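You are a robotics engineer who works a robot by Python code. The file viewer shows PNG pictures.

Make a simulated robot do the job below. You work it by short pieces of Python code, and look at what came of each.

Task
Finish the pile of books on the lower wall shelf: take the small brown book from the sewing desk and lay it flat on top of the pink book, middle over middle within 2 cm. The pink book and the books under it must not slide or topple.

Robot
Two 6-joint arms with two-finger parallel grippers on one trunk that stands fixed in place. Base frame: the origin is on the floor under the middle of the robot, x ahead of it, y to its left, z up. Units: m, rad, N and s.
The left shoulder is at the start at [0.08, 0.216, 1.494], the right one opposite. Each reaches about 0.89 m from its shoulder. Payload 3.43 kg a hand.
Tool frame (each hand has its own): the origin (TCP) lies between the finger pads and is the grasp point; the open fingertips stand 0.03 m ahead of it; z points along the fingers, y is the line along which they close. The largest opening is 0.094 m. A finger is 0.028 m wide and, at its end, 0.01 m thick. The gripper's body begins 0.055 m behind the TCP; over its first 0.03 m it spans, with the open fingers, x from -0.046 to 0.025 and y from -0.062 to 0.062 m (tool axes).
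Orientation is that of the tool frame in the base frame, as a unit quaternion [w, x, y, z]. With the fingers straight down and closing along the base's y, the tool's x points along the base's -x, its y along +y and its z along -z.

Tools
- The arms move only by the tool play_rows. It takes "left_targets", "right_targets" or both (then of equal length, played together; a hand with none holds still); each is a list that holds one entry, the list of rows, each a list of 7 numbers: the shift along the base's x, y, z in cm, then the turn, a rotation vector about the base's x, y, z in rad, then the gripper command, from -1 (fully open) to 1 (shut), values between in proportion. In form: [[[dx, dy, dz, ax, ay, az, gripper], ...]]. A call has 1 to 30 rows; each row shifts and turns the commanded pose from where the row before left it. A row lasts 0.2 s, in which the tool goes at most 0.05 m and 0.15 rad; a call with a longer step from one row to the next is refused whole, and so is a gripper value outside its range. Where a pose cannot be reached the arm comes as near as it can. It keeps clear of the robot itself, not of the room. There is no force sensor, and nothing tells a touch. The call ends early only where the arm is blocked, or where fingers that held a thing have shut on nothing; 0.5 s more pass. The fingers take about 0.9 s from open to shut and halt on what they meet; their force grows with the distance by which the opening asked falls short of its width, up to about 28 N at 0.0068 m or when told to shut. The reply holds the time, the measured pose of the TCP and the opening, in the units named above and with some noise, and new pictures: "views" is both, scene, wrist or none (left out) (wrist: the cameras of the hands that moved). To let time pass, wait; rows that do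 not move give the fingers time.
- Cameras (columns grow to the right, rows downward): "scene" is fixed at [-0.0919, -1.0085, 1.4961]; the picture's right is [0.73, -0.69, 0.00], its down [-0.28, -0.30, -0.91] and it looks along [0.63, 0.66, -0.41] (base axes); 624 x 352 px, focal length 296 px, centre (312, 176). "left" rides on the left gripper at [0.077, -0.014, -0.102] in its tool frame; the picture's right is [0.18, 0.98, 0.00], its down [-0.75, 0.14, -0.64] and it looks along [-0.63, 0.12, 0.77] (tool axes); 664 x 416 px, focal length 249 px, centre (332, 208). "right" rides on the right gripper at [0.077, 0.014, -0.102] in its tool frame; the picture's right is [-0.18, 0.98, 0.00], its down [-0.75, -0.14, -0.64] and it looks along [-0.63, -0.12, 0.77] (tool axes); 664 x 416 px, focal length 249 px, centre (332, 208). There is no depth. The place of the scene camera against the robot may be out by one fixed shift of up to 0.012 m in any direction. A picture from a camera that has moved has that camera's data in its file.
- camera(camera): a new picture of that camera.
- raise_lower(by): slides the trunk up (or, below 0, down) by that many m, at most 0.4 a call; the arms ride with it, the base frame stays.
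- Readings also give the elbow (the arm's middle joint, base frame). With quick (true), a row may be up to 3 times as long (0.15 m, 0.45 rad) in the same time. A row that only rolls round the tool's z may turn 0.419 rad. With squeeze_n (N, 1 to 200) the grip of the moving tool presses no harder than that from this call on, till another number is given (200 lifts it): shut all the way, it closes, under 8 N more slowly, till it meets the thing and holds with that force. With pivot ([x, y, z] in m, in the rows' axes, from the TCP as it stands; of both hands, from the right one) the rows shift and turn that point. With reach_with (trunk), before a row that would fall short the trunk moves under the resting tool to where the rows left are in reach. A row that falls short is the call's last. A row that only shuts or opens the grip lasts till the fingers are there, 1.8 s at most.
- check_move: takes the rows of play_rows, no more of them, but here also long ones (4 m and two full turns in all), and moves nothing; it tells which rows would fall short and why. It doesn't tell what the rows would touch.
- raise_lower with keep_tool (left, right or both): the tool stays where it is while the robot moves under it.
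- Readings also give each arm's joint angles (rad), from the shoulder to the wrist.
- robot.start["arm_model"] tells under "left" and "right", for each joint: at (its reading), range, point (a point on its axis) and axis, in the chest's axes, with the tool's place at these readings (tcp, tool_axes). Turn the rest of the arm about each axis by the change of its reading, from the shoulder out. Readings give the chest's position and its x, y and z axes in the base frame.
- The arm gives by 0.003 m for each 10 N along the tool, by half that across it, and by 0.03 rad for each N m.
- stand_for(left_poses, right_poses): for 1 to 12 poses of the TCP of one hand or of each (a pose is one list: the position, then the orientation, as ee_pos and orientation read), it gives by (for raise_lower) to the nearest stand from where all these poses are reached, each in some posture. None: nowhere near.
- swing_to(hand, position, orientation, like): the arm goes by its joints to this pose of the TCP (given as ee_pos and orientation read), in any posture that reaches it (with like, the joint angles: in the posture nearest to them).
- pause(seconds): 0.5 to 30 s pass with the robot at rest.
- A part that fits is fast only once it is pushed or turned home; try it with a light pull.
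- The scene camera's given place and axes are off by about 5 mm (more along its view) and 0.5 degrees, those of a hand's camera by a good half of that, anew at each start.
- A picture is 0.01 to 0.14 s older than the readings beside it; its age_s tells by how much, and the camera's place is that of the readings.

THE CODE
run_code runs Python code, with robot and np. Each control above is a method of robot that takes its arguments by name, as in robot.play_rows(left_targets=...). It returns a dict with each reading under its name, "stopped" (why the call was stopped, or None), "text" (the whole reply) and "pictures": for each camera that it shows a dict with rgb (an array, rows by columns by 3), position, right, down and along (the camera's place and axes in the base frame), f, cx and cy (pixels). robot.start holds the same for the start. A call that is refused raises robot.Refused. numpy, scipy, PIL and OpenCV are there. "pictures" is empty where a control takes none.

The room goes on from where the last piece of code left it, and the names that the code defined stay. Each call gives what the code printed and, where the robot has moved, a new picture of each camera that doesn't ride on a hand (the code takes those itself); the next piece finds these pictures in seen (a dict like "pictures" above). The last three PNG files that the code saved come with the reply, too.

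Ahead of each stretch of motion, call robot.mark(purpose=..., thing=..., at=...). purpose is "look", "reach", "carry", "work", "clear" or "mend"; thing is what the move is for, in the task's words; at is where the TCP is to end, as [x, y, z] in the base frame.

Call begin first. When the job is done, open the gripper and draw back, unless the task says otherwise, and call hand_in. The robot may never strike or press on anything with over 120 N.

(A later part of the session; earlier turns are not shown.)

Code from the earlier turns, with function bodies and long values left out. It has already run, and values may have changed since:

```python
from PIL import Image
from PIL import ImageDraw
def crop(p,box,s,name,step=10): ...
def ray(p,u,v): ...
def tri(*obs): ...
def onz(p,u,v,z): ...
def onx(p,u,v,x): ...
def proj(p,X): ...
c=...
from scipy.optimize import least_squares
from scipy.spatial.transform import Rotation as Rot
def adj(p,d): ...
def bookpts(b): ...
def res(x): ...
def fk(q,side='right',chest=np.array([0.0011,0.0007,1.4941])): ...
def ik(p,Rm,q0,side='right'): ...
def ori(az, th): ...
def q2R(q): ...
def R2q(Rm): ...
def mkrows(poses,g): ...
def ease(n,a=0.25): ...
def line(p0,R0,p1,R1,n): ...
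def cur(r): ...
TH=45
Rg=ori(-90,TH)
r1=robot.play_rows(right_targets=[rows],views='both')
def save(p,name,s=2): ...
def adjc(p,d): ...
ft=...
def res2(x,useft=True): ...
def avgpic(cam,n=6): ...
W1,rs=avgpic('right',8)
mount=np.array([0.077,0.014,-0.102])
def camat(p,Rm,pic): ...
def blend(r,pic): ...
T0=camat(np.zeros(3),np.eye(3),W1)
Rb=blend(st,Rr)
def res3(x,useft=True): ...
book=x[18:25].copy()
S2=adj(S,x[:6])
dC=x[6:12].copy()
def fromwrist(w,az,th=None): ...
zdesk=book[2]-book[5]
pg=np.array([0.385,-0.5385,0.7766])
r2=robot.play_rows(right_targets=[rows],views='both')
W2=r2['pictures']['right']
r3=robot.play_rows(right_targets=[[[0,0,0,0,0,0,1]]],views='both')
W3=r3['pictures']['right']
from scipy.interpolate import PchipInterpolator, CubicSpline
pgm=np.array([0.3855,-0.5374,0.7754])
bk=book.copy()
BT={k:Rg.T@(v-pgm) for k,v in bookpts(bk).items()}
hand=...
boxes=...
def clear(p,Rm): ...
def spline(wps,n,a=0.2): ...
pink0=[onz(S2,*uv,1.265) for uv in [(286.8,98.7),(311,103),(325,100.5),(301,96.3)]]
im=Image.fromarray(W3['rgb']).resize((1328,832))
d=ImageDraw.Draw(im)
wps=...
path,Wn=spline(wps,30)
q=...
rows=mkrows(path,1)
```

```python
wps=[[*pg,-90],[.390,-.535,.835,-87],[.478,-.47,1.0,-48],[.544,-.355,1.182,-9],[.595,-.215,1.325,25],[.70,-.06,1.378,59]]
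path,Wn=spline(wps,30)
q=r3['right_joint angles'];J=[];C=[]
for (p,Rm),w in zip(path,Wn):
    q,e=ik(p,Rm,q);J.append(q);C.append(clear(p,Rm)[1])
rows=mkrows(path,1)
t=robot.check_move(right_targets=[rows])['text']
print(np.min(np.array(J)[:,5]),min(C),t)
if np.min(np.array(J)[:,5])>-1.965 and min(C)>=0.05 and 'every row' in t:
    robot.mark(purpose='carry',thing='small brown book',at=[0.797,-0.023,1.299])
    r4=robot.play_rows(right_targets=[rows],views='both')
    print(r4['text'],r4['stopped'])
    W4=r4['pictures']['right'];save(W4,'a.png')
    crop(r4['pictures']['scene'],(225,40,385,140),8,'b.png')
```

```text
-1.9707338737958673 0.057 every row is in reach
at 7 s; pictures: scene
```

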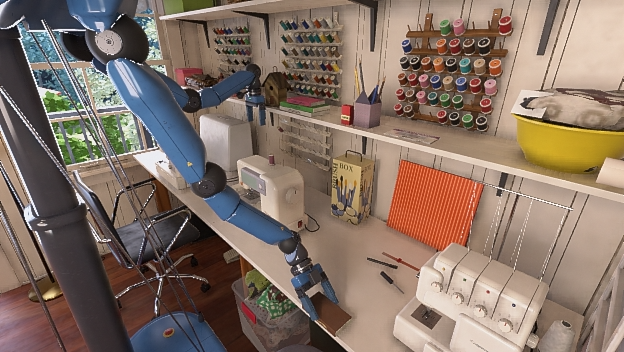

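```python
robot.mark(purpose='carry',thing='small brown book',at=[0.797,-0.023,1.299])
r4=robot.play_rows(right_targets=[rows],views='both')
print(r4['text'],r4['stopped'])
W4=r4['pictures']['right'];save(W4,'a.png')
crop(r4['pictures']['scene'],(225,40,385,140),8,'b.png')
```

```text
clock: 9.4
left_ee_pos: [0.682, 0.2168, 1.1708]
left_orientation: [0.0, 0.001, 1.0, 0.001]
left_gripper_width: 0.0939
left_joint angles: [0.0, 0.85, 0.0, 1.134, -0.002, -1.984, -0.003]
left_elbow: [0.3767, 0.2141, 1.2834]
right_ee_pos: [0.4853, -0.457, 1.02]
right_orientation: [0.354, 0.34, 0.859, -0.144]
right_gripper_width: 0.0
right_joint angles: [0.44, -0.061, 0.0, 1.862, -0.258, -1.056, 0.354]
right_elbow: [0.0915, -0.2178, 1.1323]
right joints allow a turn about the tool's z of: [2.618, -3.316]
trunk travel left (down, up): [-0.825, 0.015]
chest position: [0.0005, -0.0005, 1.4944]
chest axes: [[1.0, 0.0, -0.0001], [0.0, 1.0, -0.0003], [0.0001, 0.0003, 1.0]]
stopped in row 11 (right hand): the held thing left the tool; the commanded pose is now the measured one stopped in row 11 (right hand): the held thing left the tool; the commanded pose is now the measured one
at 9 s; pictures: scene, a.png, b.png
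```

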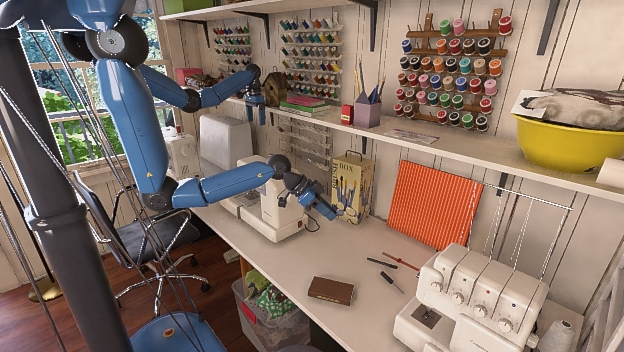

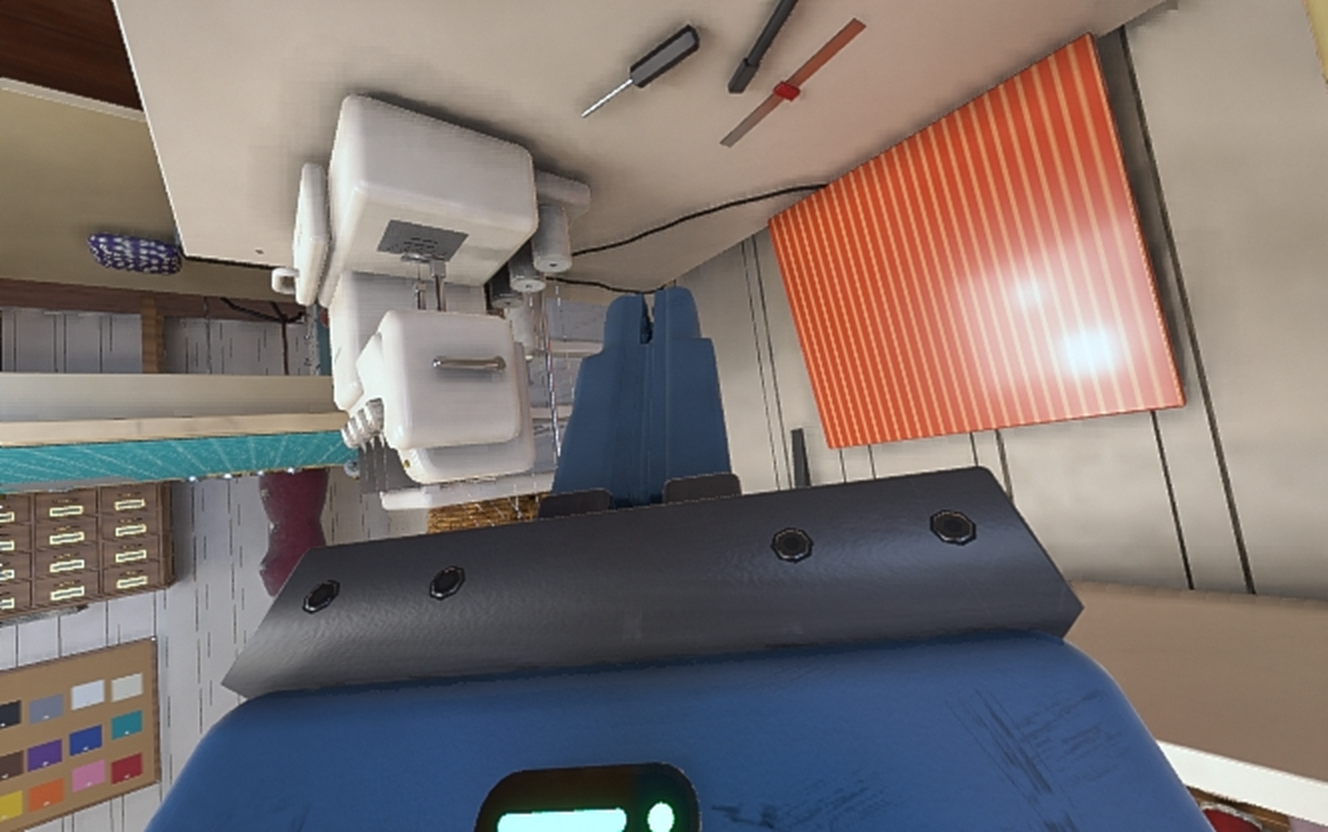

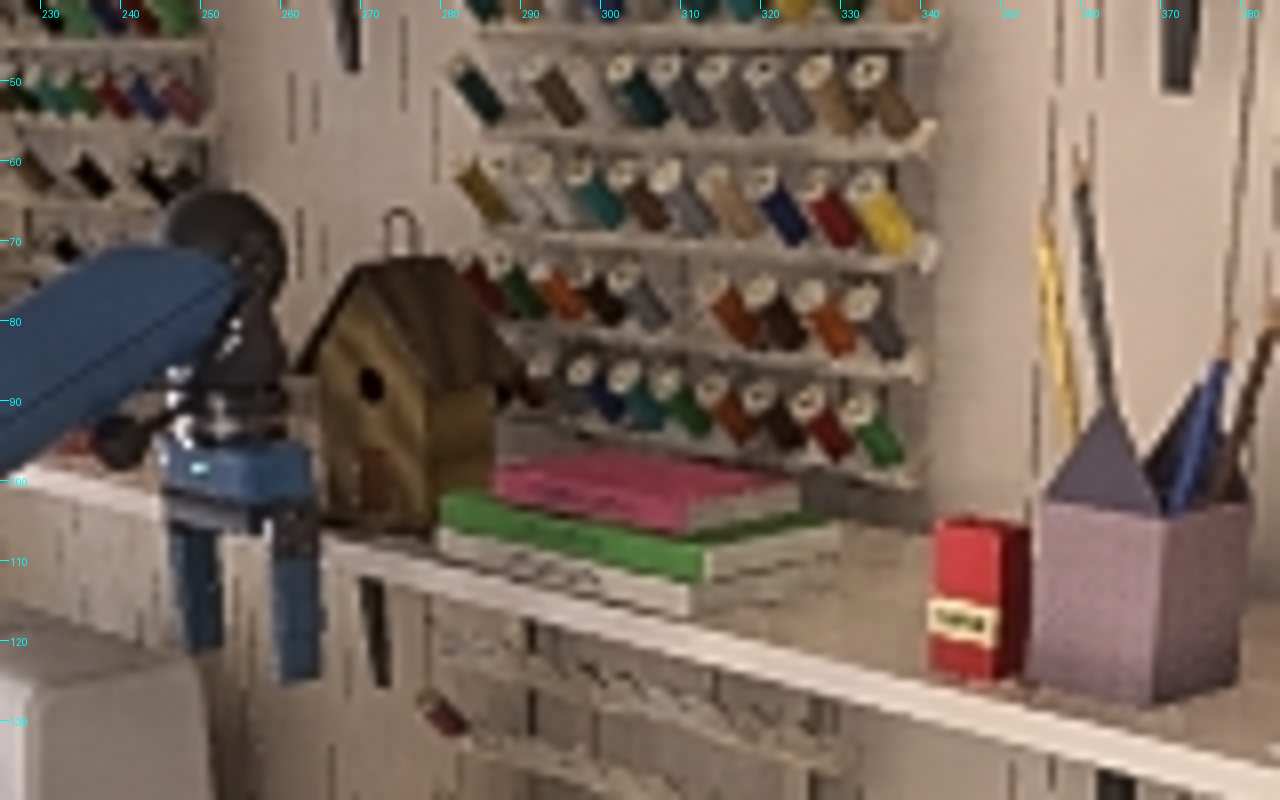

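```python
S4,_=avgpic('scene',6);W4a,_=avgpic('right',6)
crop(S4,(290,260,370,320),14,'a.png')
def bright(p,g=0.55):
    q=dict(p);q['rgb']=(255*(p['rgb']/255.)**g).astype(np.uint8);return q
crop(bright(W4a,.7),(265,130,385,270),8,'b.png')
La,_=avgpic('left',6)
crop(bright(La,.7),(140,110,500,270),4,'c.png')
```

```text
scene pos sd [0. 0. 0.] dir sd [0. 0. 0.]
right pos sd [0. 0. 0.] dir sd [0. 0. 0.]
left pos sd [0. 0. 0.] dir sd [0. 0. 0.]
at 9 s; pictures: a.png, b.png, c.png
```

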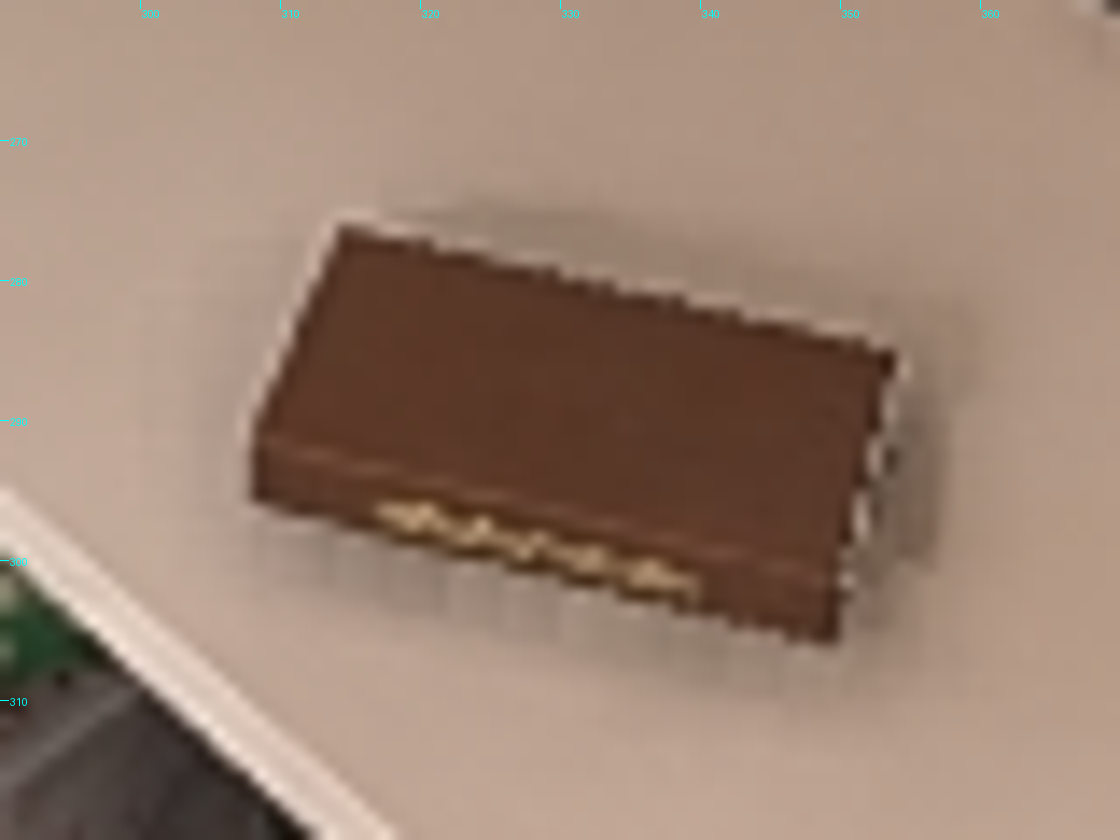

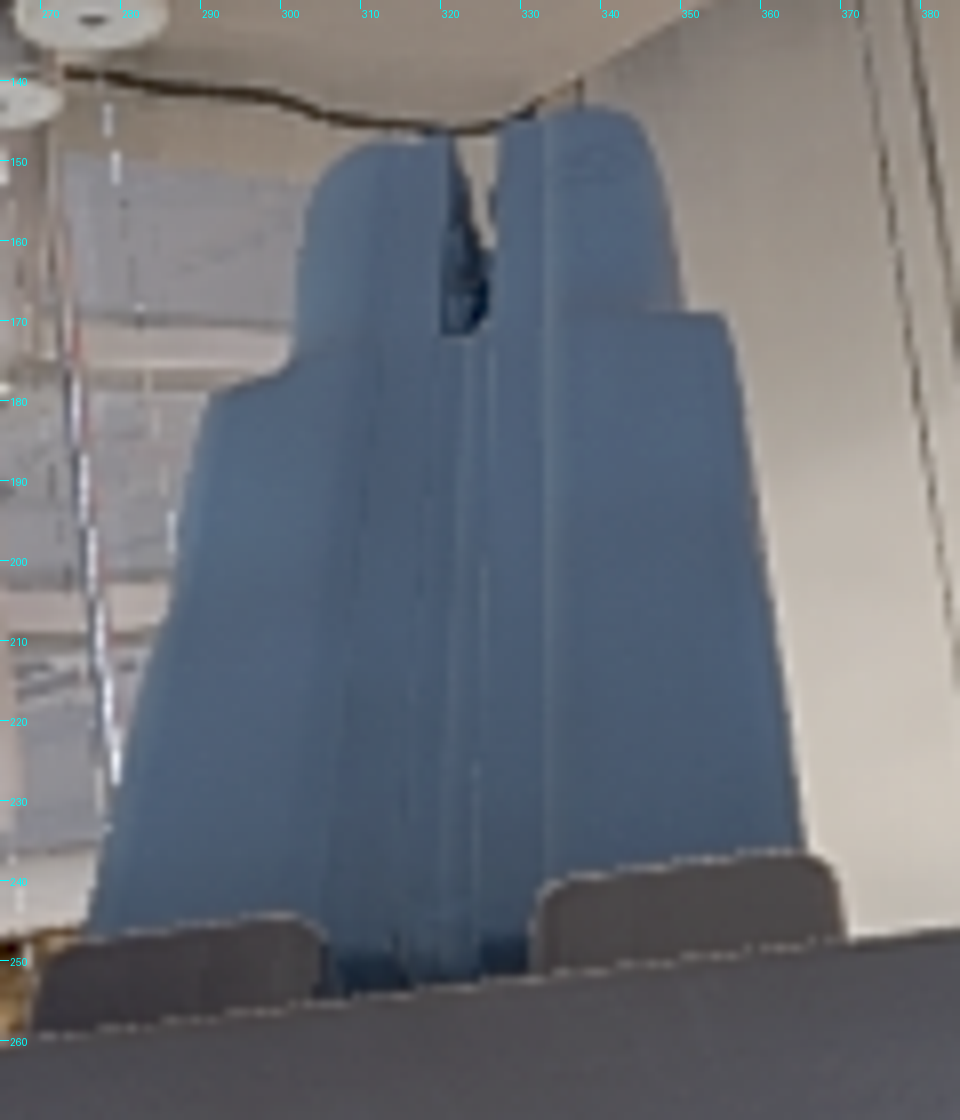

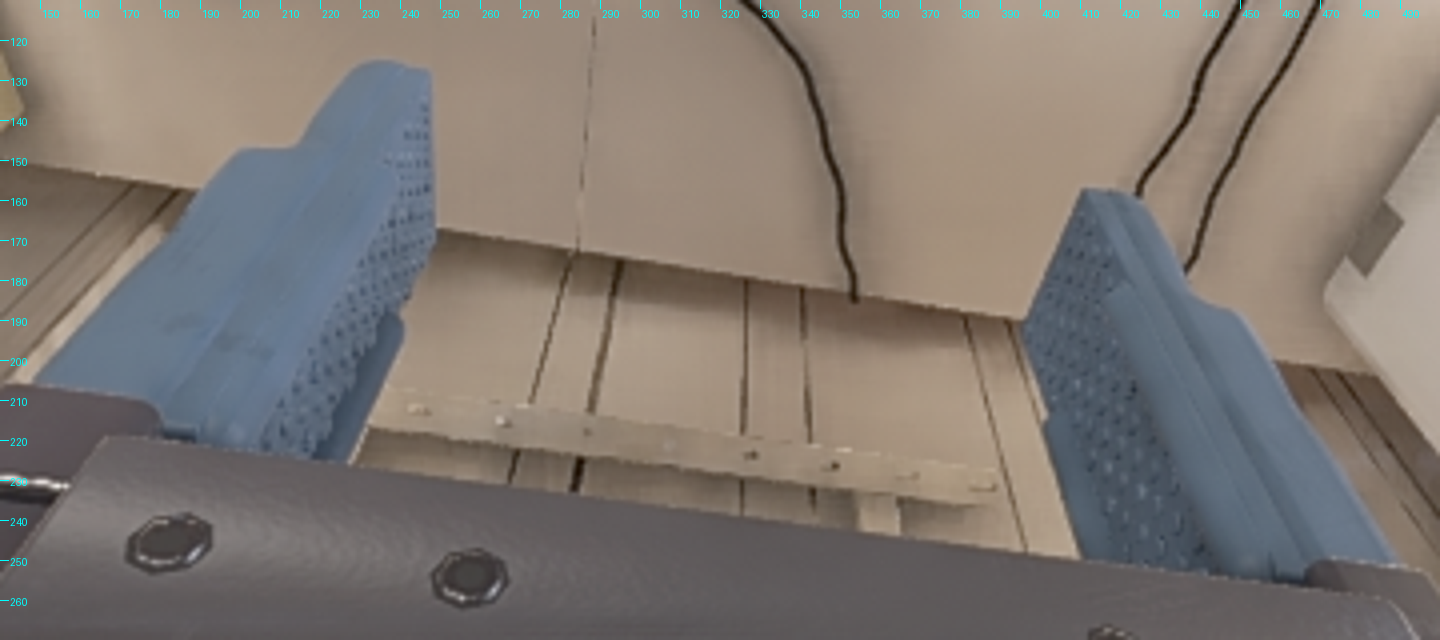

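```python
Tc=adjc(T0,dC)
for T,n in ((T0,'nominal'),(Tc,'calib')):
    print(n)
    for k,uv in dict(tipL=(321,147.3),tipR=(327.5,145.3),railend=(322.5,171.7),tipOpenR=(412,130),tipOpenL=(243.5,161),railOpenR=(421,156),railOpenL=(236,188)).items(): print('  ',k,onx(T,*uv,0.014))
    for k,uv in dict(farR=(411.3,174),farL=(261,195),farrailR=(419,195)).items(): print('  ',k,onx(T,*uv,-0.014))
crop(bright(W3,.5),(370,110,450,210),11,'a.png')
crop(bright(W3,.5),(200,145,300,235),11,'b.png')
crop(bright(W2,.6),(380,110,490,245),8,'c.png')
cn={'A':(308.0,291.2),'B':(314.2,275.7),'C':(354.4,285),'D':(350.1,301.4)}
Q={k:onz(S2,*uv,book[2]) for k,uv in cn.items()};print(Q,np.mean(list(Q.values()),axis=0))
print({k:onz(S2,*c[k][0],book[2])-bookpts(book)[k] for k in 'ABCD'})
dv=(Q['C']-Q['B']+Q['D']-Q['A'])/2;print(np.degrees(np.arctan2(dv[1],dv[0])),np.linalg.norm(dv))
```

```text
nominal
   tipL [ 0.014  -0.0039  0.0294]
   tipR [ 0.014  -0.0002  0.0305]
   railend [ 0.014  -0.0023  0.0027]
   tipOpenR [0.014  0.0476 0.0314]
   tipOpenL [ 0.014  -0.0509  0.0289]
   railOpenR [0.014  0.0447 0.0026]
   railOpenL [ 0.014  -0.0467  0.0004]
   farR [-0.014   0.0474  0.0298]
   farL [-0.014  -0.0514  0.0321]
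   farrailR [-0.014   0.0464  0.0084]
calib
   tipL [ 0.014  -0.0021  0.0282]
   tipR [0.014  0.0015 0.0293]
   railend [ 0.014  -0.0005  0.0025]
   tipOpenR [0.014  0.0474 0.0301]
   tipOpenL [ 0.014  -0.0473  0.0277]
   railOpenR [0.014  0.0447 0.0025]
   railOpenL [ 0.014  -0.0433  0.0003]
   farR [-0.014   0.0476  0.0301]
   farL [-0.014  -0.0485  0.0323]
   farrailR [-0.014   0.0467  0.0093]
{'A': array([ 0.3947, -0.465 ,  0.7609]), 'B': array([ 0.4575, -0.428 ,  0.7609]), 'C': array([ 0.5245, -0.5505,  0.7609]), 'D': array([ 0.4615, -0.5851,  0.7609])} [ 0.4595 -0.5071  0.7609]
{'A': array([-0.0012, -0.0017,  0.    ]), 'B': array([ 0.0005, -0.0006,  0.    ]), 'C': array([-0.0011, -0.0002,  0.    ]), 'D': array([0.0002, 0.0008, 0.    ])}
-61.108359545816796 0.13846462391876957
at 9 s; pictures: a.png, b.png, c.png
```

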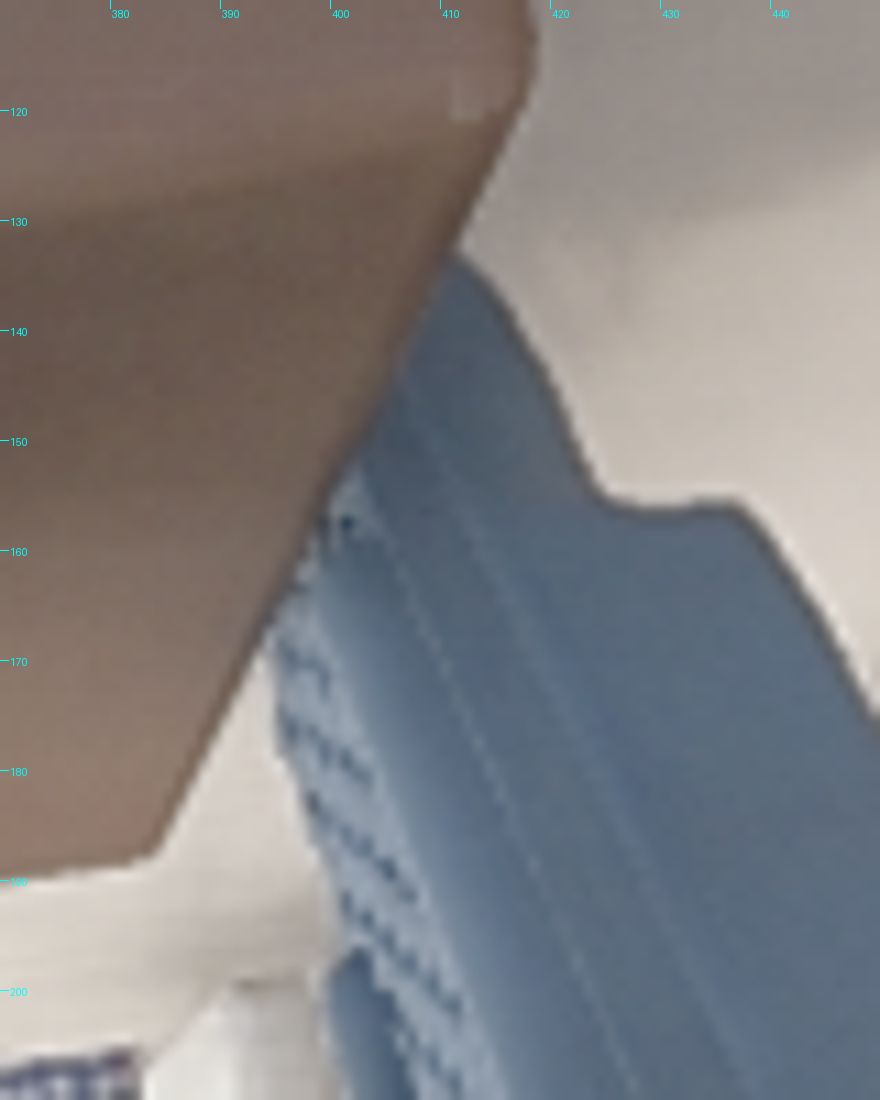

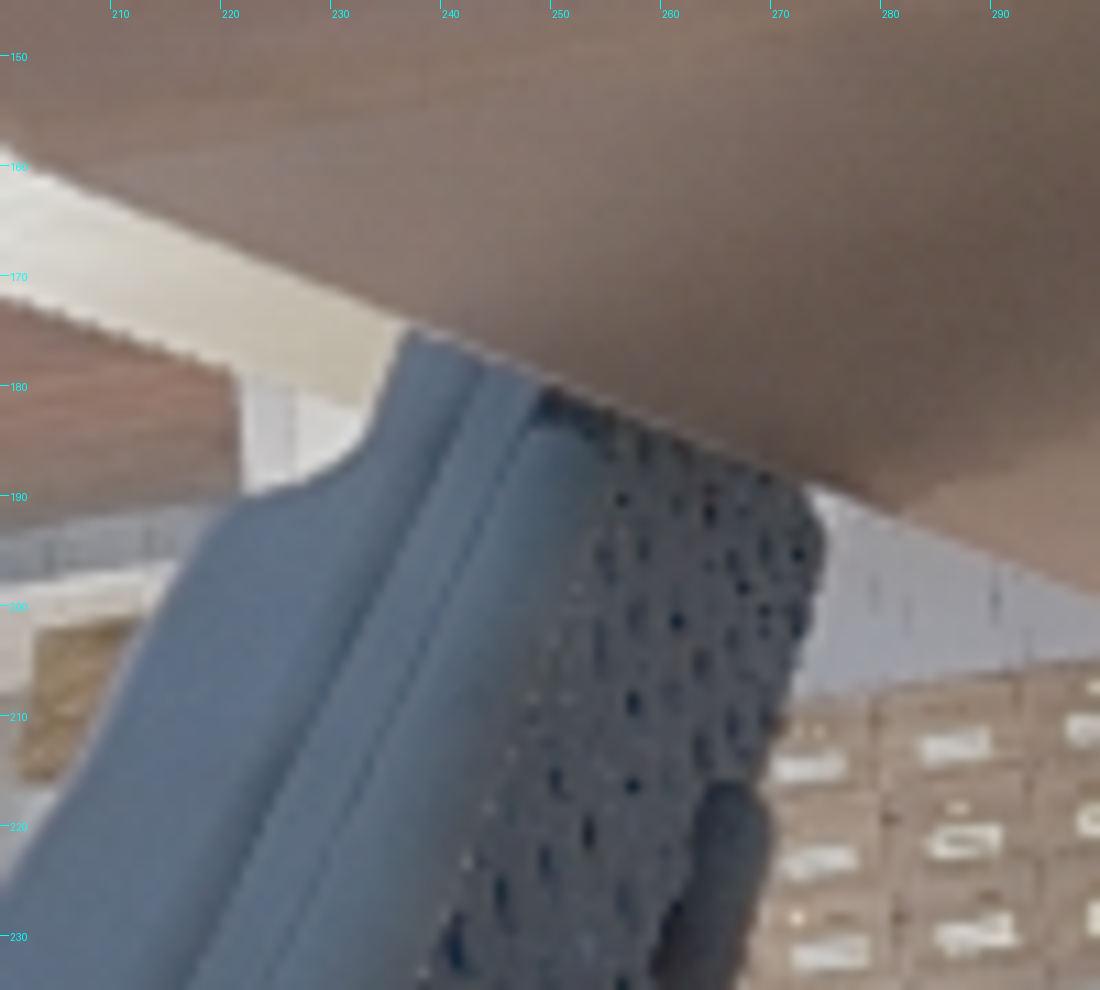

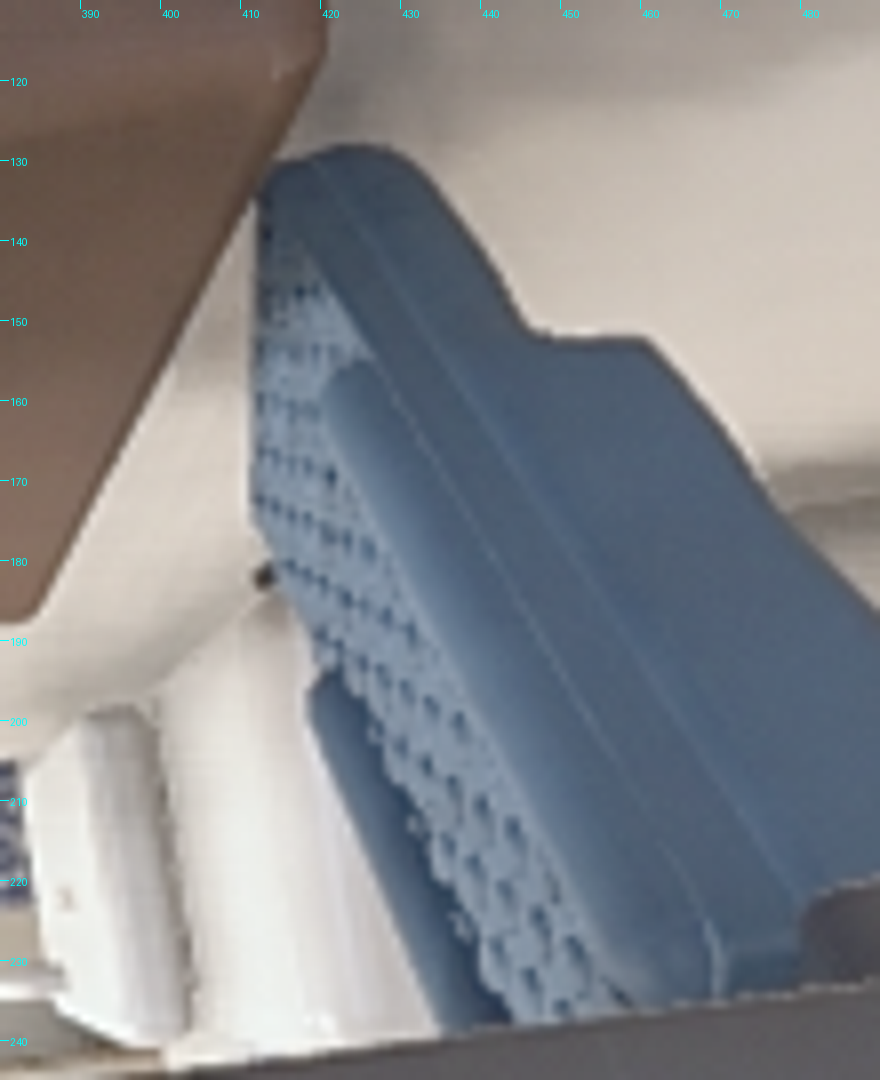

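```python
def spline5(wps,n,a=0.2):
    wps=np.array(wps,float)
    def met(W): 
        d=np.diff(W,axis=0);return np.r_[0,np.cumsum(np.hypot(np.linalg.norm(d[:,:3],axis=1)/0.05,np.radians(np.linalg.norm(d[:,3:],axis=1))/0.15))]
    u=met(wps);f=PchipInterpolator(u,wps);uu=np.linspace(0,u[-1],800);s=met(f(uu))
    Wn=f(np.interp(ease(n,a)*s[-1],s,uu))
    return [(w[:3],ori(w[3],w[4])) for w in Wn],Wn
p4,R4=cur(r4);zt=R4[:,2];az4=np.degrees(np.arctan2(zt[1],zt[0]));th4=np.degrees(np.arccos(-zt[2]));print(az4,th4)
TH=35;AZ=-60.8
bc=np.array([0.4599,-0.5067]);dv=np.array([np.cos(np.radians(AZ)),np.sin(np.radians(AZ))])
low=0.03*np.cos(np.radians(TH))+0.014*np.sin(np.radians(TH))
pg2=np.r_[bc-0.006*dv,zdesk+low+0.0042];print(pg2)
path,Wn=spline5([[*p4,az4,th4],[pg2[0],pg2[1],pg2[2]+.055,AZ,TH],[*pg2,AZ,TH]],13,0.3)
path[0]=(p4,R4)
rows=mkrows(path,-1);print(np.array(rows))
t=robot.check_move(right_targets=[rows])['text'];print(t)
if 'every row' in t:
    robot.mark(purpose='mend',thing='small brown book',at=pg2.tolist())
    r5=robot.play_rows(right_targets=[rows],views='both')
    print(r5['text'])
    W5=r5['pictures']['right'];save(W5,'a.png')
    book2=np.r_[bc,book[2:6],np.radians(AZ+90)]
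    W5b=adjc(blend(r5,W5),dC)
    print({k:proj(W5b,v) for k,v in bookpts(book2).items()})
    crop(bright(W5,.6),(190,0,470,230),5,'b.png')
    crop(r5['pictures']['scene'],(275,215,375,315),9,'c.png')
```

```text
-43.72960095619861 44.94708483177609
[ 0.457  -0.5015  0.7793]
[[-0.0752 -0.118  -0.2292  0.008  -0.0013 -0.0146 -1.    ]
 [-0.2229 -0.3499 -0.7047  0.0096  0.0097 -0.0234 -1.    ]
 [-0.3619 -0.568  -1.2331  0.0161  0.0152 -0.0381 -1.    ]
 [-0.4827 -0.7577 -1.857   0.0224  0.0193 -0.0508 -1.    ]
 [-0.4968 -0.7798 -2.2642  0.024   0.0187 -0.0522 -1.    ]
 [-0.4396 -0.69   -2.4879  0.0221  0.0155 -0.0462 -1.    ]
 [-0.3623 -0.5687 -2.7237  0.0187  0.012  -0.0381 -1.    ]
 [-0.2584 -0.4056 -2.9487  0.0136  0.0081 -0.0272 -1.    ]
 [-0.125  -0.1962 -3.1151  0.0067  0.0038 -0.0131 -1.    ]
 [-0.0079 -0.0124 -2.8445  0.0004  0.0002 -0.0008 -1.    ]
 [ 0.      0.     -2.0324  0.      0.      0.     -1.    ]
 [ 0.      0.     -1.2194  0.      0.      0.     -1.    ]
 [ 0.      0.     -0.4065  0.      0.      0.     -1.    ]]
every row is in reach
clock: 12.5
left_ee_pos: [0.6821, 0.2165, 1.1708]
left_orientation: [0.0, 0.001, 1.0, 0.001]
left_gripper_width: 0.0939
left_joint angles: [0.0, 0.85, 0.0, 1.134, -0.002, -1.984, -0.003]
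left_elbow: [0.3767, 0.2141, 1.2834]
right_ee_pos: [0.458, -0.5009, 0.7803]
right_orientation: [0.258, 0.483, 0.823, -0.153]
right_gripper_width: 0.0934
right_joint angles: [0.517, 0.241, 0.0, 0.757, -0.611, -0.545, 1.0]
right_elbow: [0.185, -0.2758, 1.1495]
right joints allow a turn about the tool's z of: [1.92, -4.014]
trunk travel left (down, up): [-0.825, 0.015]
chest position: [0.0006, -0.0009, 1.4944]
chest axes: [[1.0, 0.0, -0.0002], [0.0, 1.0, 0.0], [0.0002, 0.0, 1.0]]
{'A': array([162.4208,  97.3306]), 'B': array([414.2188,  43.8434]), 'C': array([385.347 , 197.1854]), 'D': array([296.486 , 209.8861]), 'Ab': array([166.8782,  48.5413]), 'Bb': array([401.7642,  -7.2684]), 'Cb': array([381.7341, 175.8418]), 'Db': array([295.0641, 189.1253])}
at 12 s; pictures: scene, a.png, b.png, c.png
```

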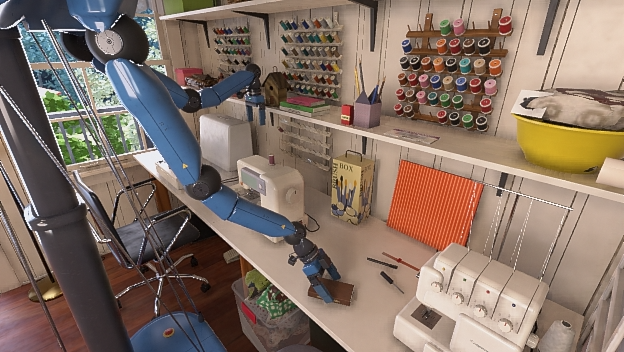

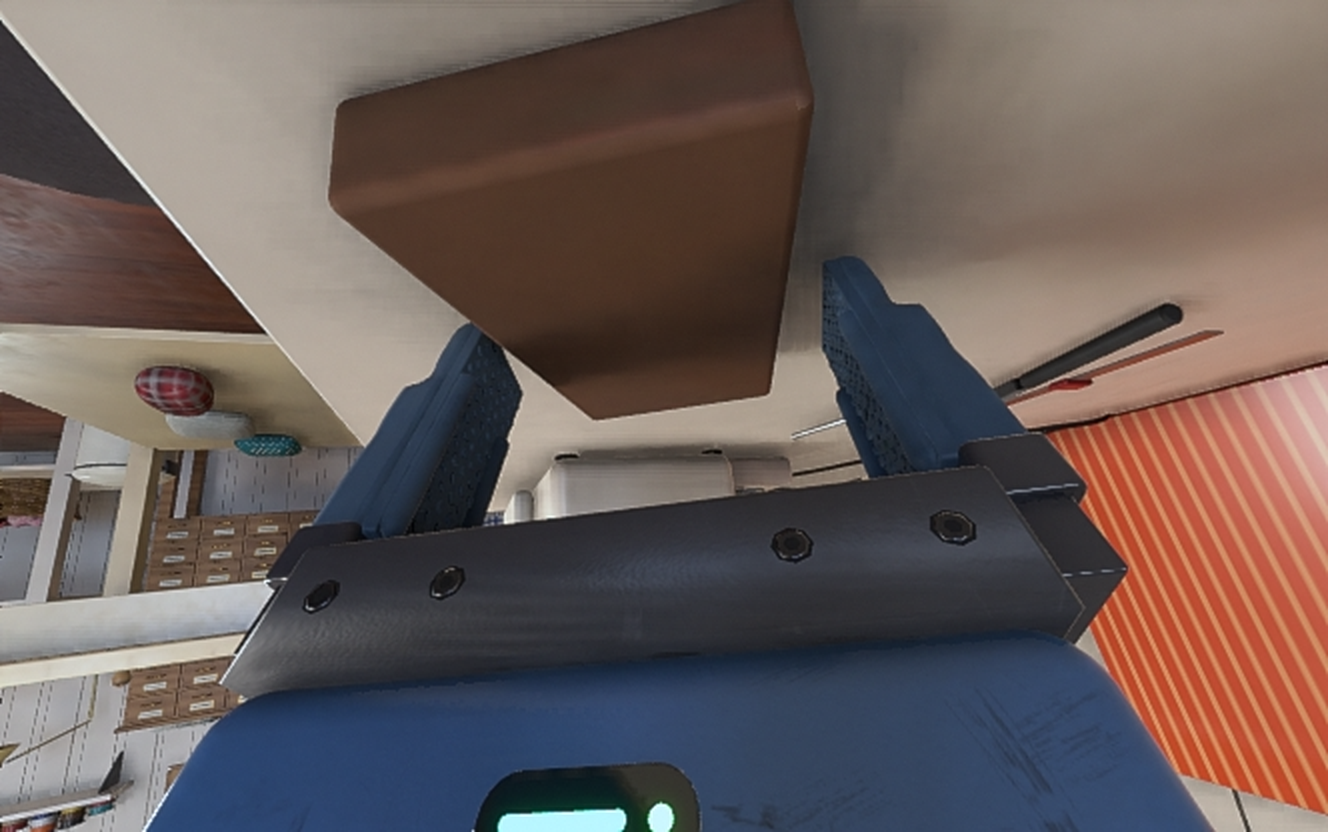

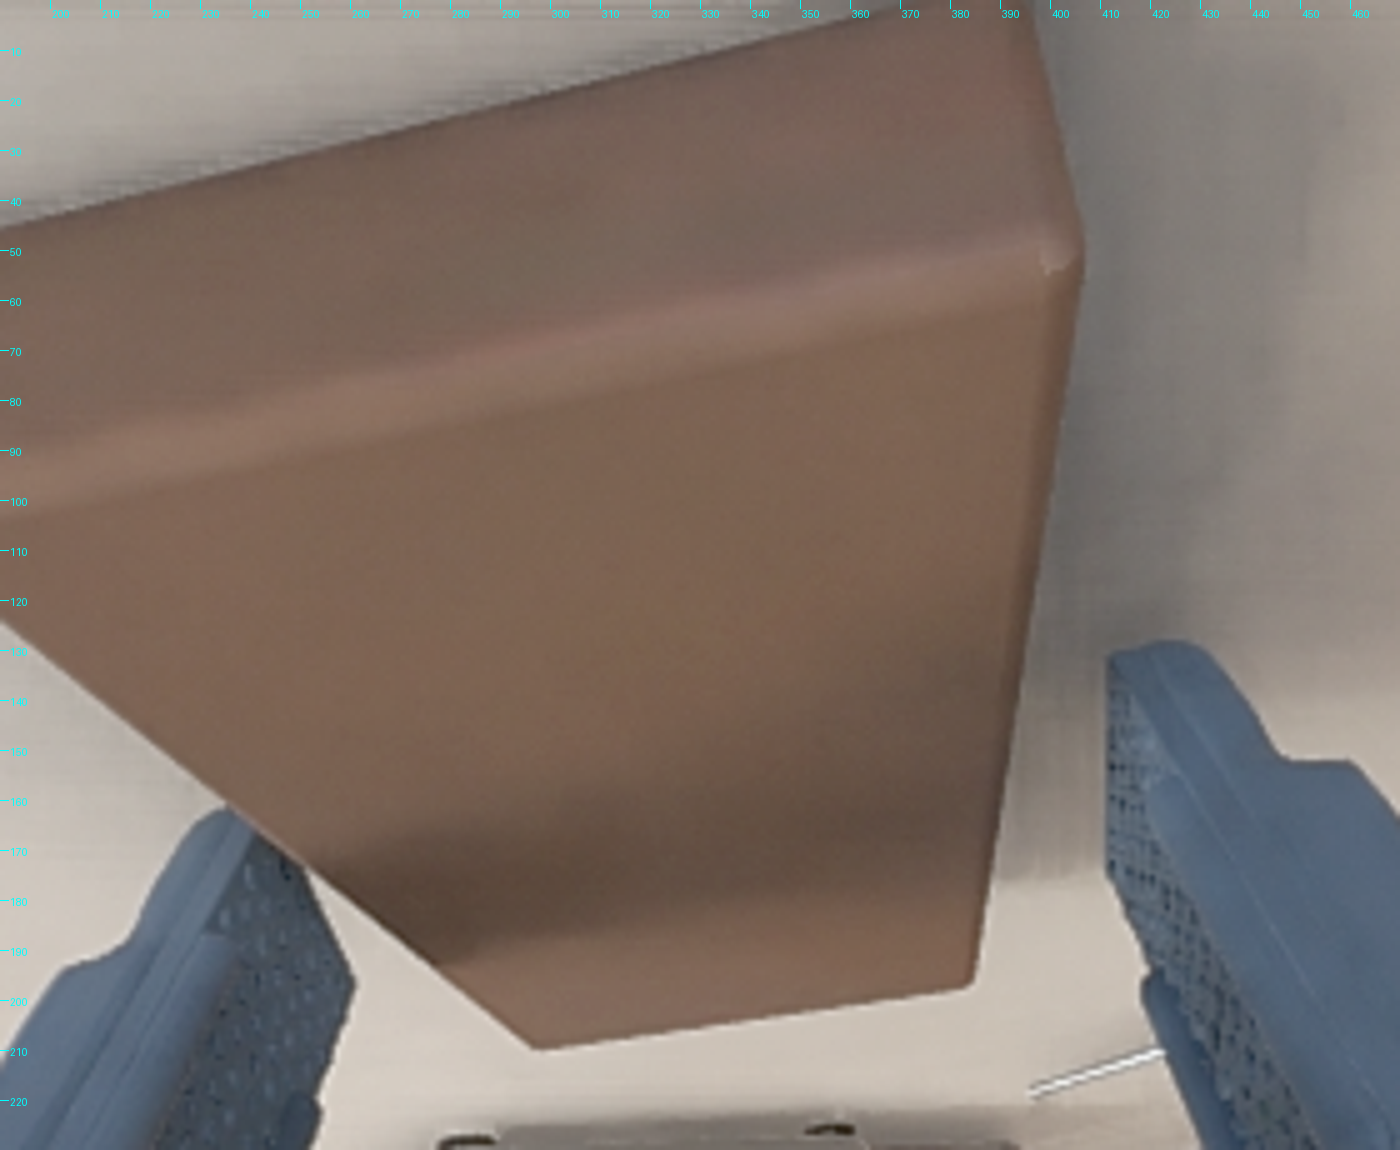

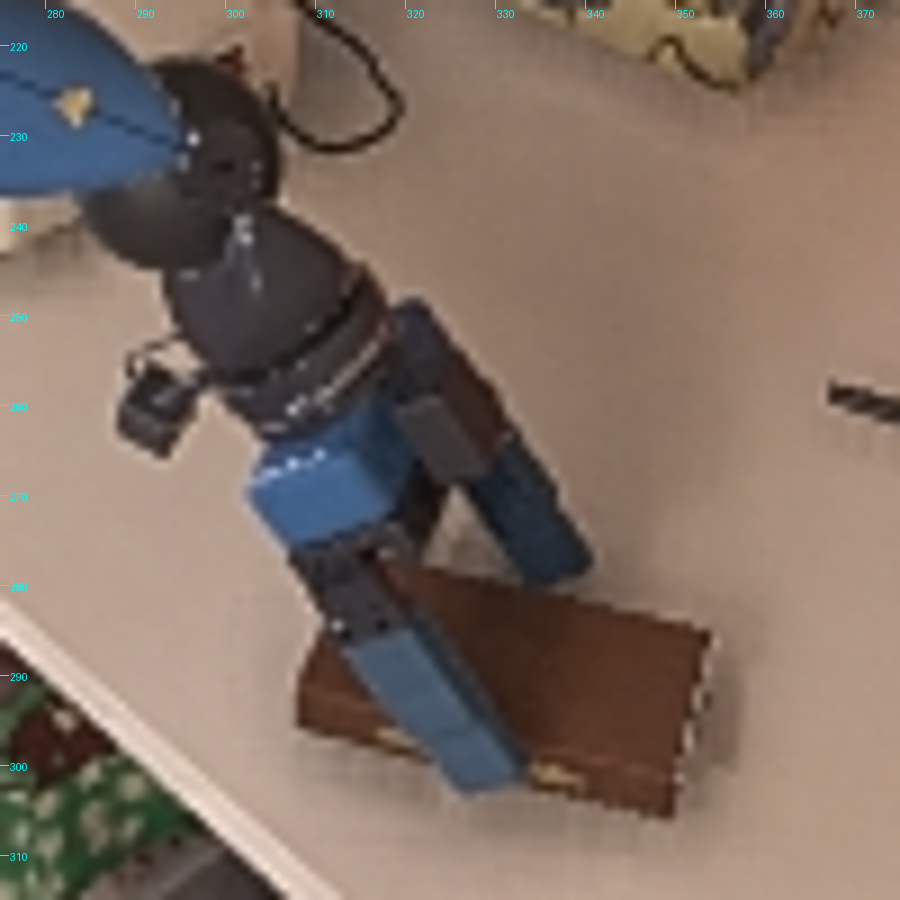

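```python
from scipy.spatial import ConvexHull
from scipy.ndimage import map_coordinates, gaussian_filter
_i=np.arange(120)+.5;SP=np.c_[np.cos(np.pi*(1+5**.5)*_i)*np.sqrt(1-(1-_i/60)**2),np.sin(np.pi*(1+5**.5)*_i)*np.sqrt(1-(1-_i/60)**2),1-_i/60]
SG=np.array([[a,b,c_] for a in(-1,1) for b in(-1,1) for c_ in(-1,1)])
def projN(p,X):
    d=X-p['position'];z=d@p['along'];return np.c_[p['cx']+p['f']*(d@p['right'])/z,p['cy']+p['f']*(d@p['down'])/z]
def hull(cam,C,Rm,size,r=0.002):
    X=((SG*(np.array(size)/2-r))[:,None]+r*SP[None]).reshape(-1,3)@Rm.T+C
    return ConvexHull(projN(cam,X))
def edges(pic,h,w=7,minlen=15,thr=5):
    img=gaussian_filter(pic['rgb'].astype(float),(.6,.6,0));V=h.points[h.vertices];out=[]
    for a,b in zip(V,np.roll(V,-1,0)):
        Ln=np.linalg.norm(b-a)
        if Ln<minlen: continue
        t=(b-a)/Ln;n=np.array([t[1],-t[0]])
        for s in np.linspace(.1,.9,14):
            ss=np.arange(-w,w+.01,.25);Pn=a+(b-a)*s+ss[:,None]*n
            if Pn.min()<1 or Pn[:,0].max()>img.shape[1]-1 or Pn[:,1].max()>img.shape[0]-1: continue
            pr=np.array([map_coordinates(img[...,k],[Pn[:,1]-.5,Pn[:,0]-.5],order=1) for k in range(3)]).T
            g=np.linalg.norm(pr[4:]-pr[:-4],axis=1);j=g.argmax()
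            if g[j]>thr: out.append(Pn[j+2])
    return np.array(out)
def hd(h,pts): return (pts@h.equations[:,:2].T+h.equations[:,2]).max(1)
Rz=lambda a:Rot.from_euler('z',a).as_matrix()
views=[(blend(r1,W1),0),(blend(r2,W2),0),(blend(r5,W5),1)]
def mdl(x,i):
    cam=adj(adjc(views[i][0],x[:6]),x[16+6*i:22+6*i]);j=views[i][1];cx,cy,a=x[10+3*j:13+3*j]
    return hull(cam,np.array([cx,cy,x[9]+x[8]/2]),Rz(a),x[6:9])
xx=np.r_[dC,.075,.14,.019,.742,book[0],book[1],book[6],*bc,np.radians(AZ+90),np.zeros(18),0.048]
for it in range(2):
    E=[edges(views[i][0],mdl(xx,i),w=7 if it==0 else 3) for i in range(3)]
    def f(x):
        o=list(x[:3]/.0025)+list(x[3:6]/.004)
        for i in range(3): o+=list(x[16+6*i:19+6*i]/.0007)+list(x[19+6*i:22+6*i]/.0015)+list(hd(mdl(x,i),E[i])/1.0)
        T=adjc(T0,x[:6])
        for t,uv in ft:o+=list((proj(T,[t[0],np.sign(t[1])*x[34],t[2]])-uv)/1.5)
        B=bookpts([x[10],x[11],x[9]+x[8],x[6]-.001,x[7]-.001,x[8],x[12]]);r=adjc(Rb,x[:6])
        for k,(a,b) in c.items():o+=list((proj(r,B[k])-b)/1.2)
        return np.array(o)
    s=least_squares(f,xx,loss='soft_l1',x_scale=1e-3,diff_step=None);xx=s.x
    print(s.cost,'cam',xx[:6],'size',xx[6:9],'desk',xx[9],xx[10:16],'pad y',xx[34]);print(xx[16:34].reshape(3,6))
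p5,R5=cur(r5)
cam5=adj(adjc(views[2][0],xx[:6]),xx[28:34]);T=adjc(T0,xx[:6])
def tool_from_cam(cam,T):
    Rm=np.array([cam['right'],cam['down'],cam['along']]).T@np.array([T['right'],T['down'],T['along']])
    return cam['position']-Rm@T['position'],Rm
pt,Rt=tool_from_cam(cam5,T);print(pt,'tip above desk',(pt+Rt@[.014,0,.03])[2]-xx[9],'rail above book',(pt+Rt@[.014,0,.005])[2]-xx[9]-xx[8])
bcn=np.array([xx[13],xx[14],0]);print('book ahead',(bcn-pt)[:2]@dv,'side',(bcn-pt)[:2]@Rt[:2,1],'yaw',np.degrees(xx[15])-90,np.degrees(np.arctan2(Rt[1,1],Rt[0,1]))-90)
pt_,Rt_=tool_from_cam(adj(adjc(views[1][0],xx[:6]),xx[22:28]),T);print('first grasp: tip',(pt_+Rt_@[.014,0,.03])[2]-xx[9],'rail',(pt_+Rt_@[.014,0,.005])[2]-xx[9]-xx[8])
```

```text
22.268921765014287 cam [ 0.002  -0.0003  0.0005 -0.0015 -0.0025  0.0026] size [0.0749 0.14   0.0216] desk 0.7405434672116407 [ 0.3856 -0.5565 -0.0005  0.4588 -0.5062  0.5162] pad y 0.04893405600905308
[[ 0.0001  0.     -0.     -0.0006 -0.0001  0.0001]
 [-0.0004  0.0002  0.0005  0.0002 -0.0002 -0.0002]
 [ 0.     -0.     -0.0004  0.0004  0.0004 -0.    ]]
17.095118509550687 cam [ 0.0019 -0.0003  0.0003 -0.0022 -0.0021  0.0025] size [0.0749 0.1404 0.0216] desk 0.740599650829905 [ 0.3857 -0.5562  0.0009  0.4588 -0.5062  0.5155] pad y 0.04900589770256409
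[[ 0.0001 -0.0002 -0.0001 -0.0005 -0.0001  0.0001]
 [-0.0003  0.0004  0.0005  0.0001 -0.0002 -0.0002]
 [ 0.     -0.     -0.0004  0.0004  0.0003 -0.    ]]
[ 0.458  -0.4996  0.779 ] tip above desk 0.0057324228695062596 rail above book 0.0046366772137573925
book ahead 0.006159833791836328 side -0.0024711243180989485 yaw -60.46593176406535 -60.87970622410552
first grasp: tip 0.003414021319782967 rail -0.0005508411162428034
at 12 s; pictures: none, as the robot has not moved
```

```python
dC=xx[:6].copy();SZ=xx[6:9].copy();zdesk=xx[9]
sh=-0.0024*Rt[:,1]*100
r6=robot.play_rows(right_targets=[[[float(sh[0]),float(sh[1]),0,0,0,0,1],[0,0,0,0,0,0,1]]],views='both')
print(r6['text'])
W6=r6['pictures']['right'];save(W6,'a.png')
crop(bright(W6,.6),(200,100,460,240),5,'b.png')
```

```text
clock: 13.9
left_ee_pos: [0.6822, 0.2164, 1.1709]
left_orientation: [0.0, 0.001, 1.0, 0.001]
left_gripper_width: 0.0939
left_joint angles: [0.0, 0.85, 0.0, 1.134, -0.002, -1.984, -0.003]
left_elbow: [0.3767, 0.2141, 1.2834]
right_ee_pos: [0.4566, -0.5027, 0.7801]
right_orientation: [0.259, 0.483, 0.822, -0.154]
right_gripper_width: 0.0743
right_joint angles: [0.524, 0.236, 0.0, 0.764, -0.609, -0.541, 0.993]
right_elbow: [0.1842, -0.2772, 1.1506]
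right joints allow a turn about the tool's z of: [1.92, -4.014]
trunk travel left (down, up): [-0.825, 0.015]
chest position: [0.0007, -0.001, 1.4944]
chest axes: [[1.0, 0.0, -0.0003], [0.0, 1.0, 0.0001], [0.0003, -0.0001, 1.0]]
at 14 s; pictures: scene, a.png, b.png
```

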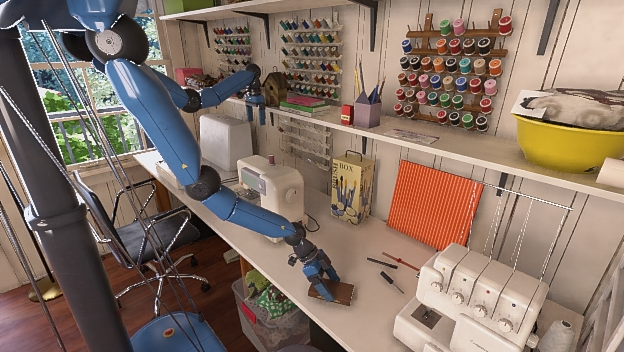

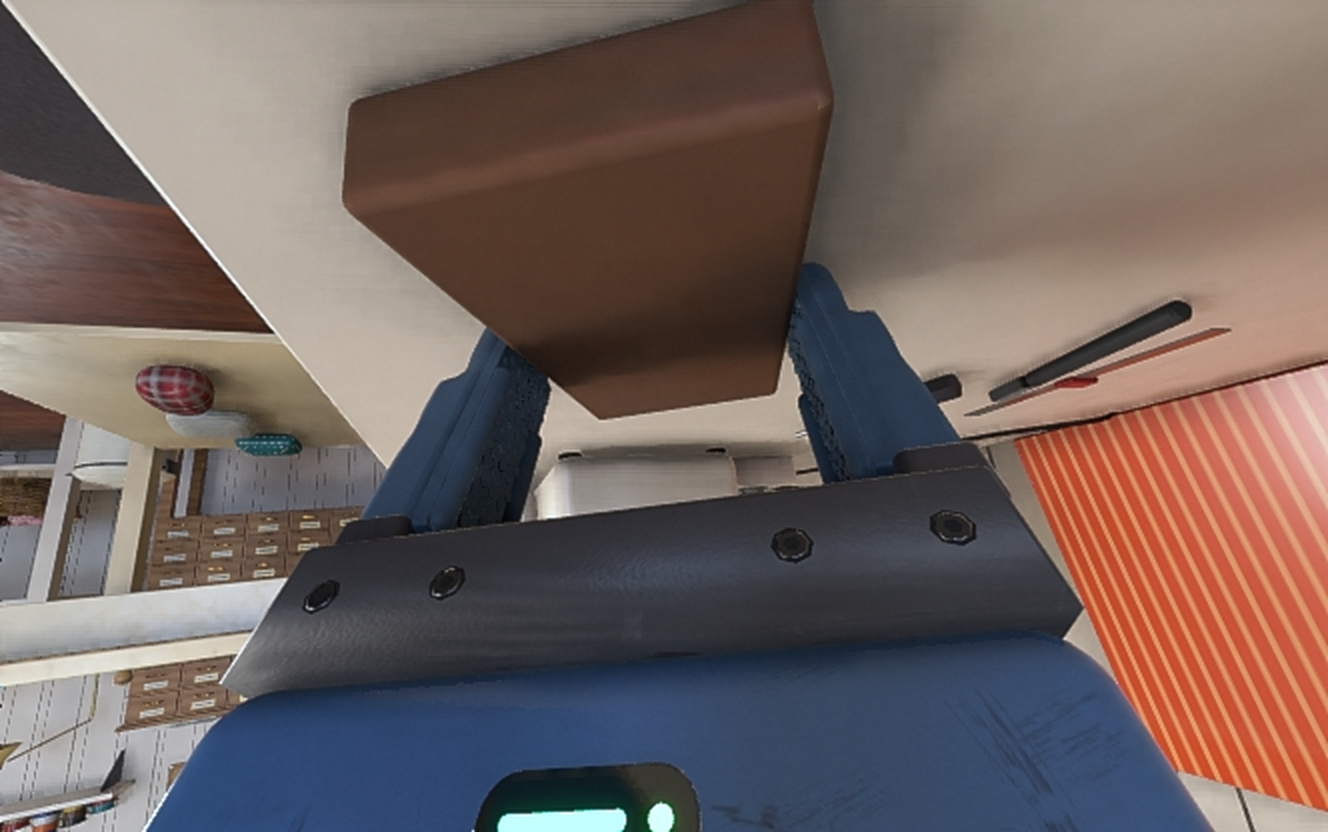

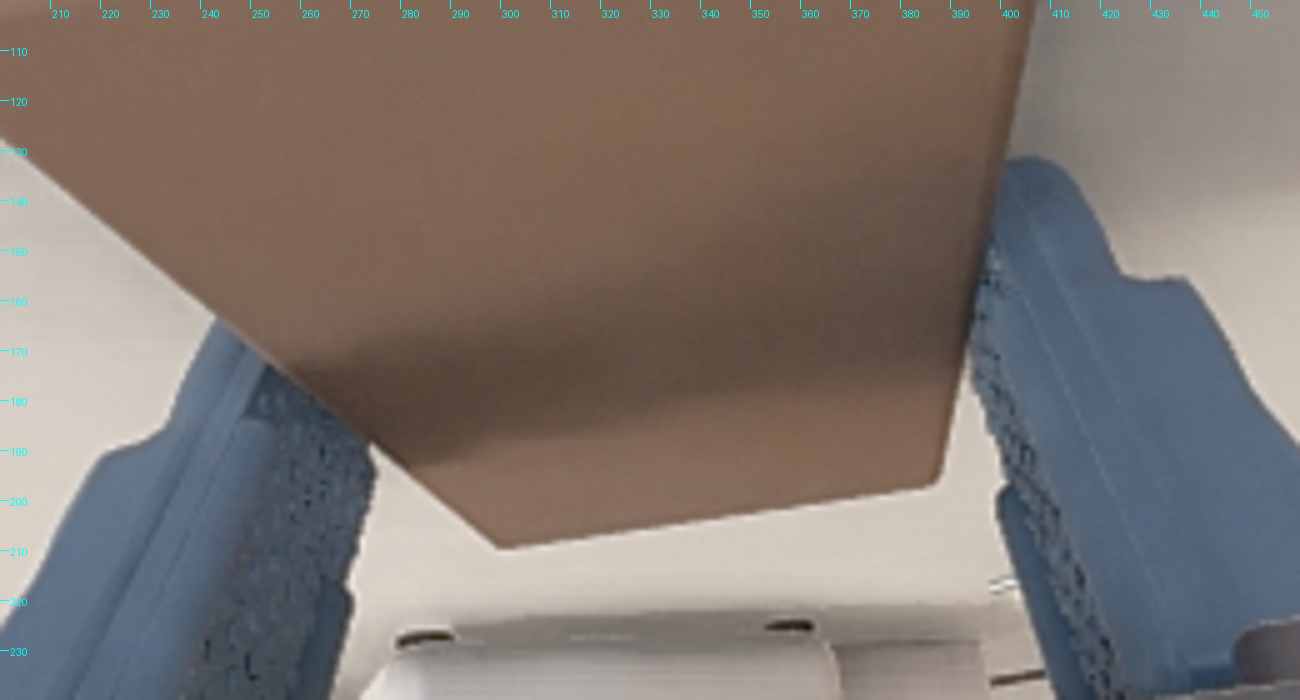

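```python
T=adjc(T0,dC)
def inhand(pic,y0=None,th=35,w=9):
    # book pose in a level frame at the TCP: x ahead, y left, z up; rotvec
    cam=adjc(camat(np.zeros(3),ori(0,th),pic),dC);sz=SZ[[1,0,2]]
    y=np.array([.006,0,-.0276,0,0,0]) if y0 is None else np.array(y0)
    H=lambda y:hull(cam,y[:3],Rot.from_rotvec(y[3:]).as_matrix(),sz)
    for ww in (w,5,3):
        E=edges(pic,H(y),w=ww);s=least_squares(lambda y:hd(H(y),E),y,loss='soft_l1',x_scale=1e-3);y=s.x
    print('in hand mm',y[:3]*1000,'deg',np.degrees(y[3:]),'cost',round(s.cost,1),len(E));return y
y6=inhand(W6)
robot.mark(purpose='mend',thing='small brown book',at=[0.4555,-0.5027,0.795])
r7=robot.play_rows(right_targets=[[[0,0,.4,0,0,0,1],[0,0,.7,0,0,0,1],[0,0,.4,0,0,0,1]]],views='both')
print(r7['text'])
W7=r7['pictures']['right'];save(W7,'a.png')
y7=inhand(W7,y6)
crop(r7['pictures']['scene'],(275,215,375,315),9,'c.png')
```

```text
in hand mm [  6.0255   0.1679 -27.0265] deg [0.0864 0.0737 0.4492] cost 3.2 83
clock: 14.9
left_ee_pos: [0.6823, 0.2164, 1.1708]
left_orientation: [0.0, 0.001, 1.0, 0.001]
left_gripper_width: 0.0939
left_joint angles: [0.0, 0.85, 0.0, 1.134, -0.002, -1.984, -0.003]
left_elbow: [0.3767, 0.2141, 1.2834]
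right_ee_pos: [0.4547, -0.5024, 0.7952]
right_orientation: [0.259, 0.483, 0.822, -0.153]
right_gripper_width: 0.0743
right_joint angles: [0.525, 0.187, 0.0, 0.899, -0.538, -0.613, 0.908]
right_elbow: [0.1687, -0.2663, 1.1453]
right joints allow a turn about the tool's z of: [2.094, -3.84]
trunk travel left (down, up): [-0.825, 0.015]
chest position: [0.0002, -0.0004, 1.4926]
chest axes: [[1.0, 0.0, -0.0004], [0.0, 1.0, 0.0001], [0.0004, -0.0001, 1.0]]
in hand mm [  6.0545   0.1109 -27.0558] deg [0.0249 0.0749 0.3759] cost 2.9 83
at 15 s; pictures: scene, a.png, c.png
```

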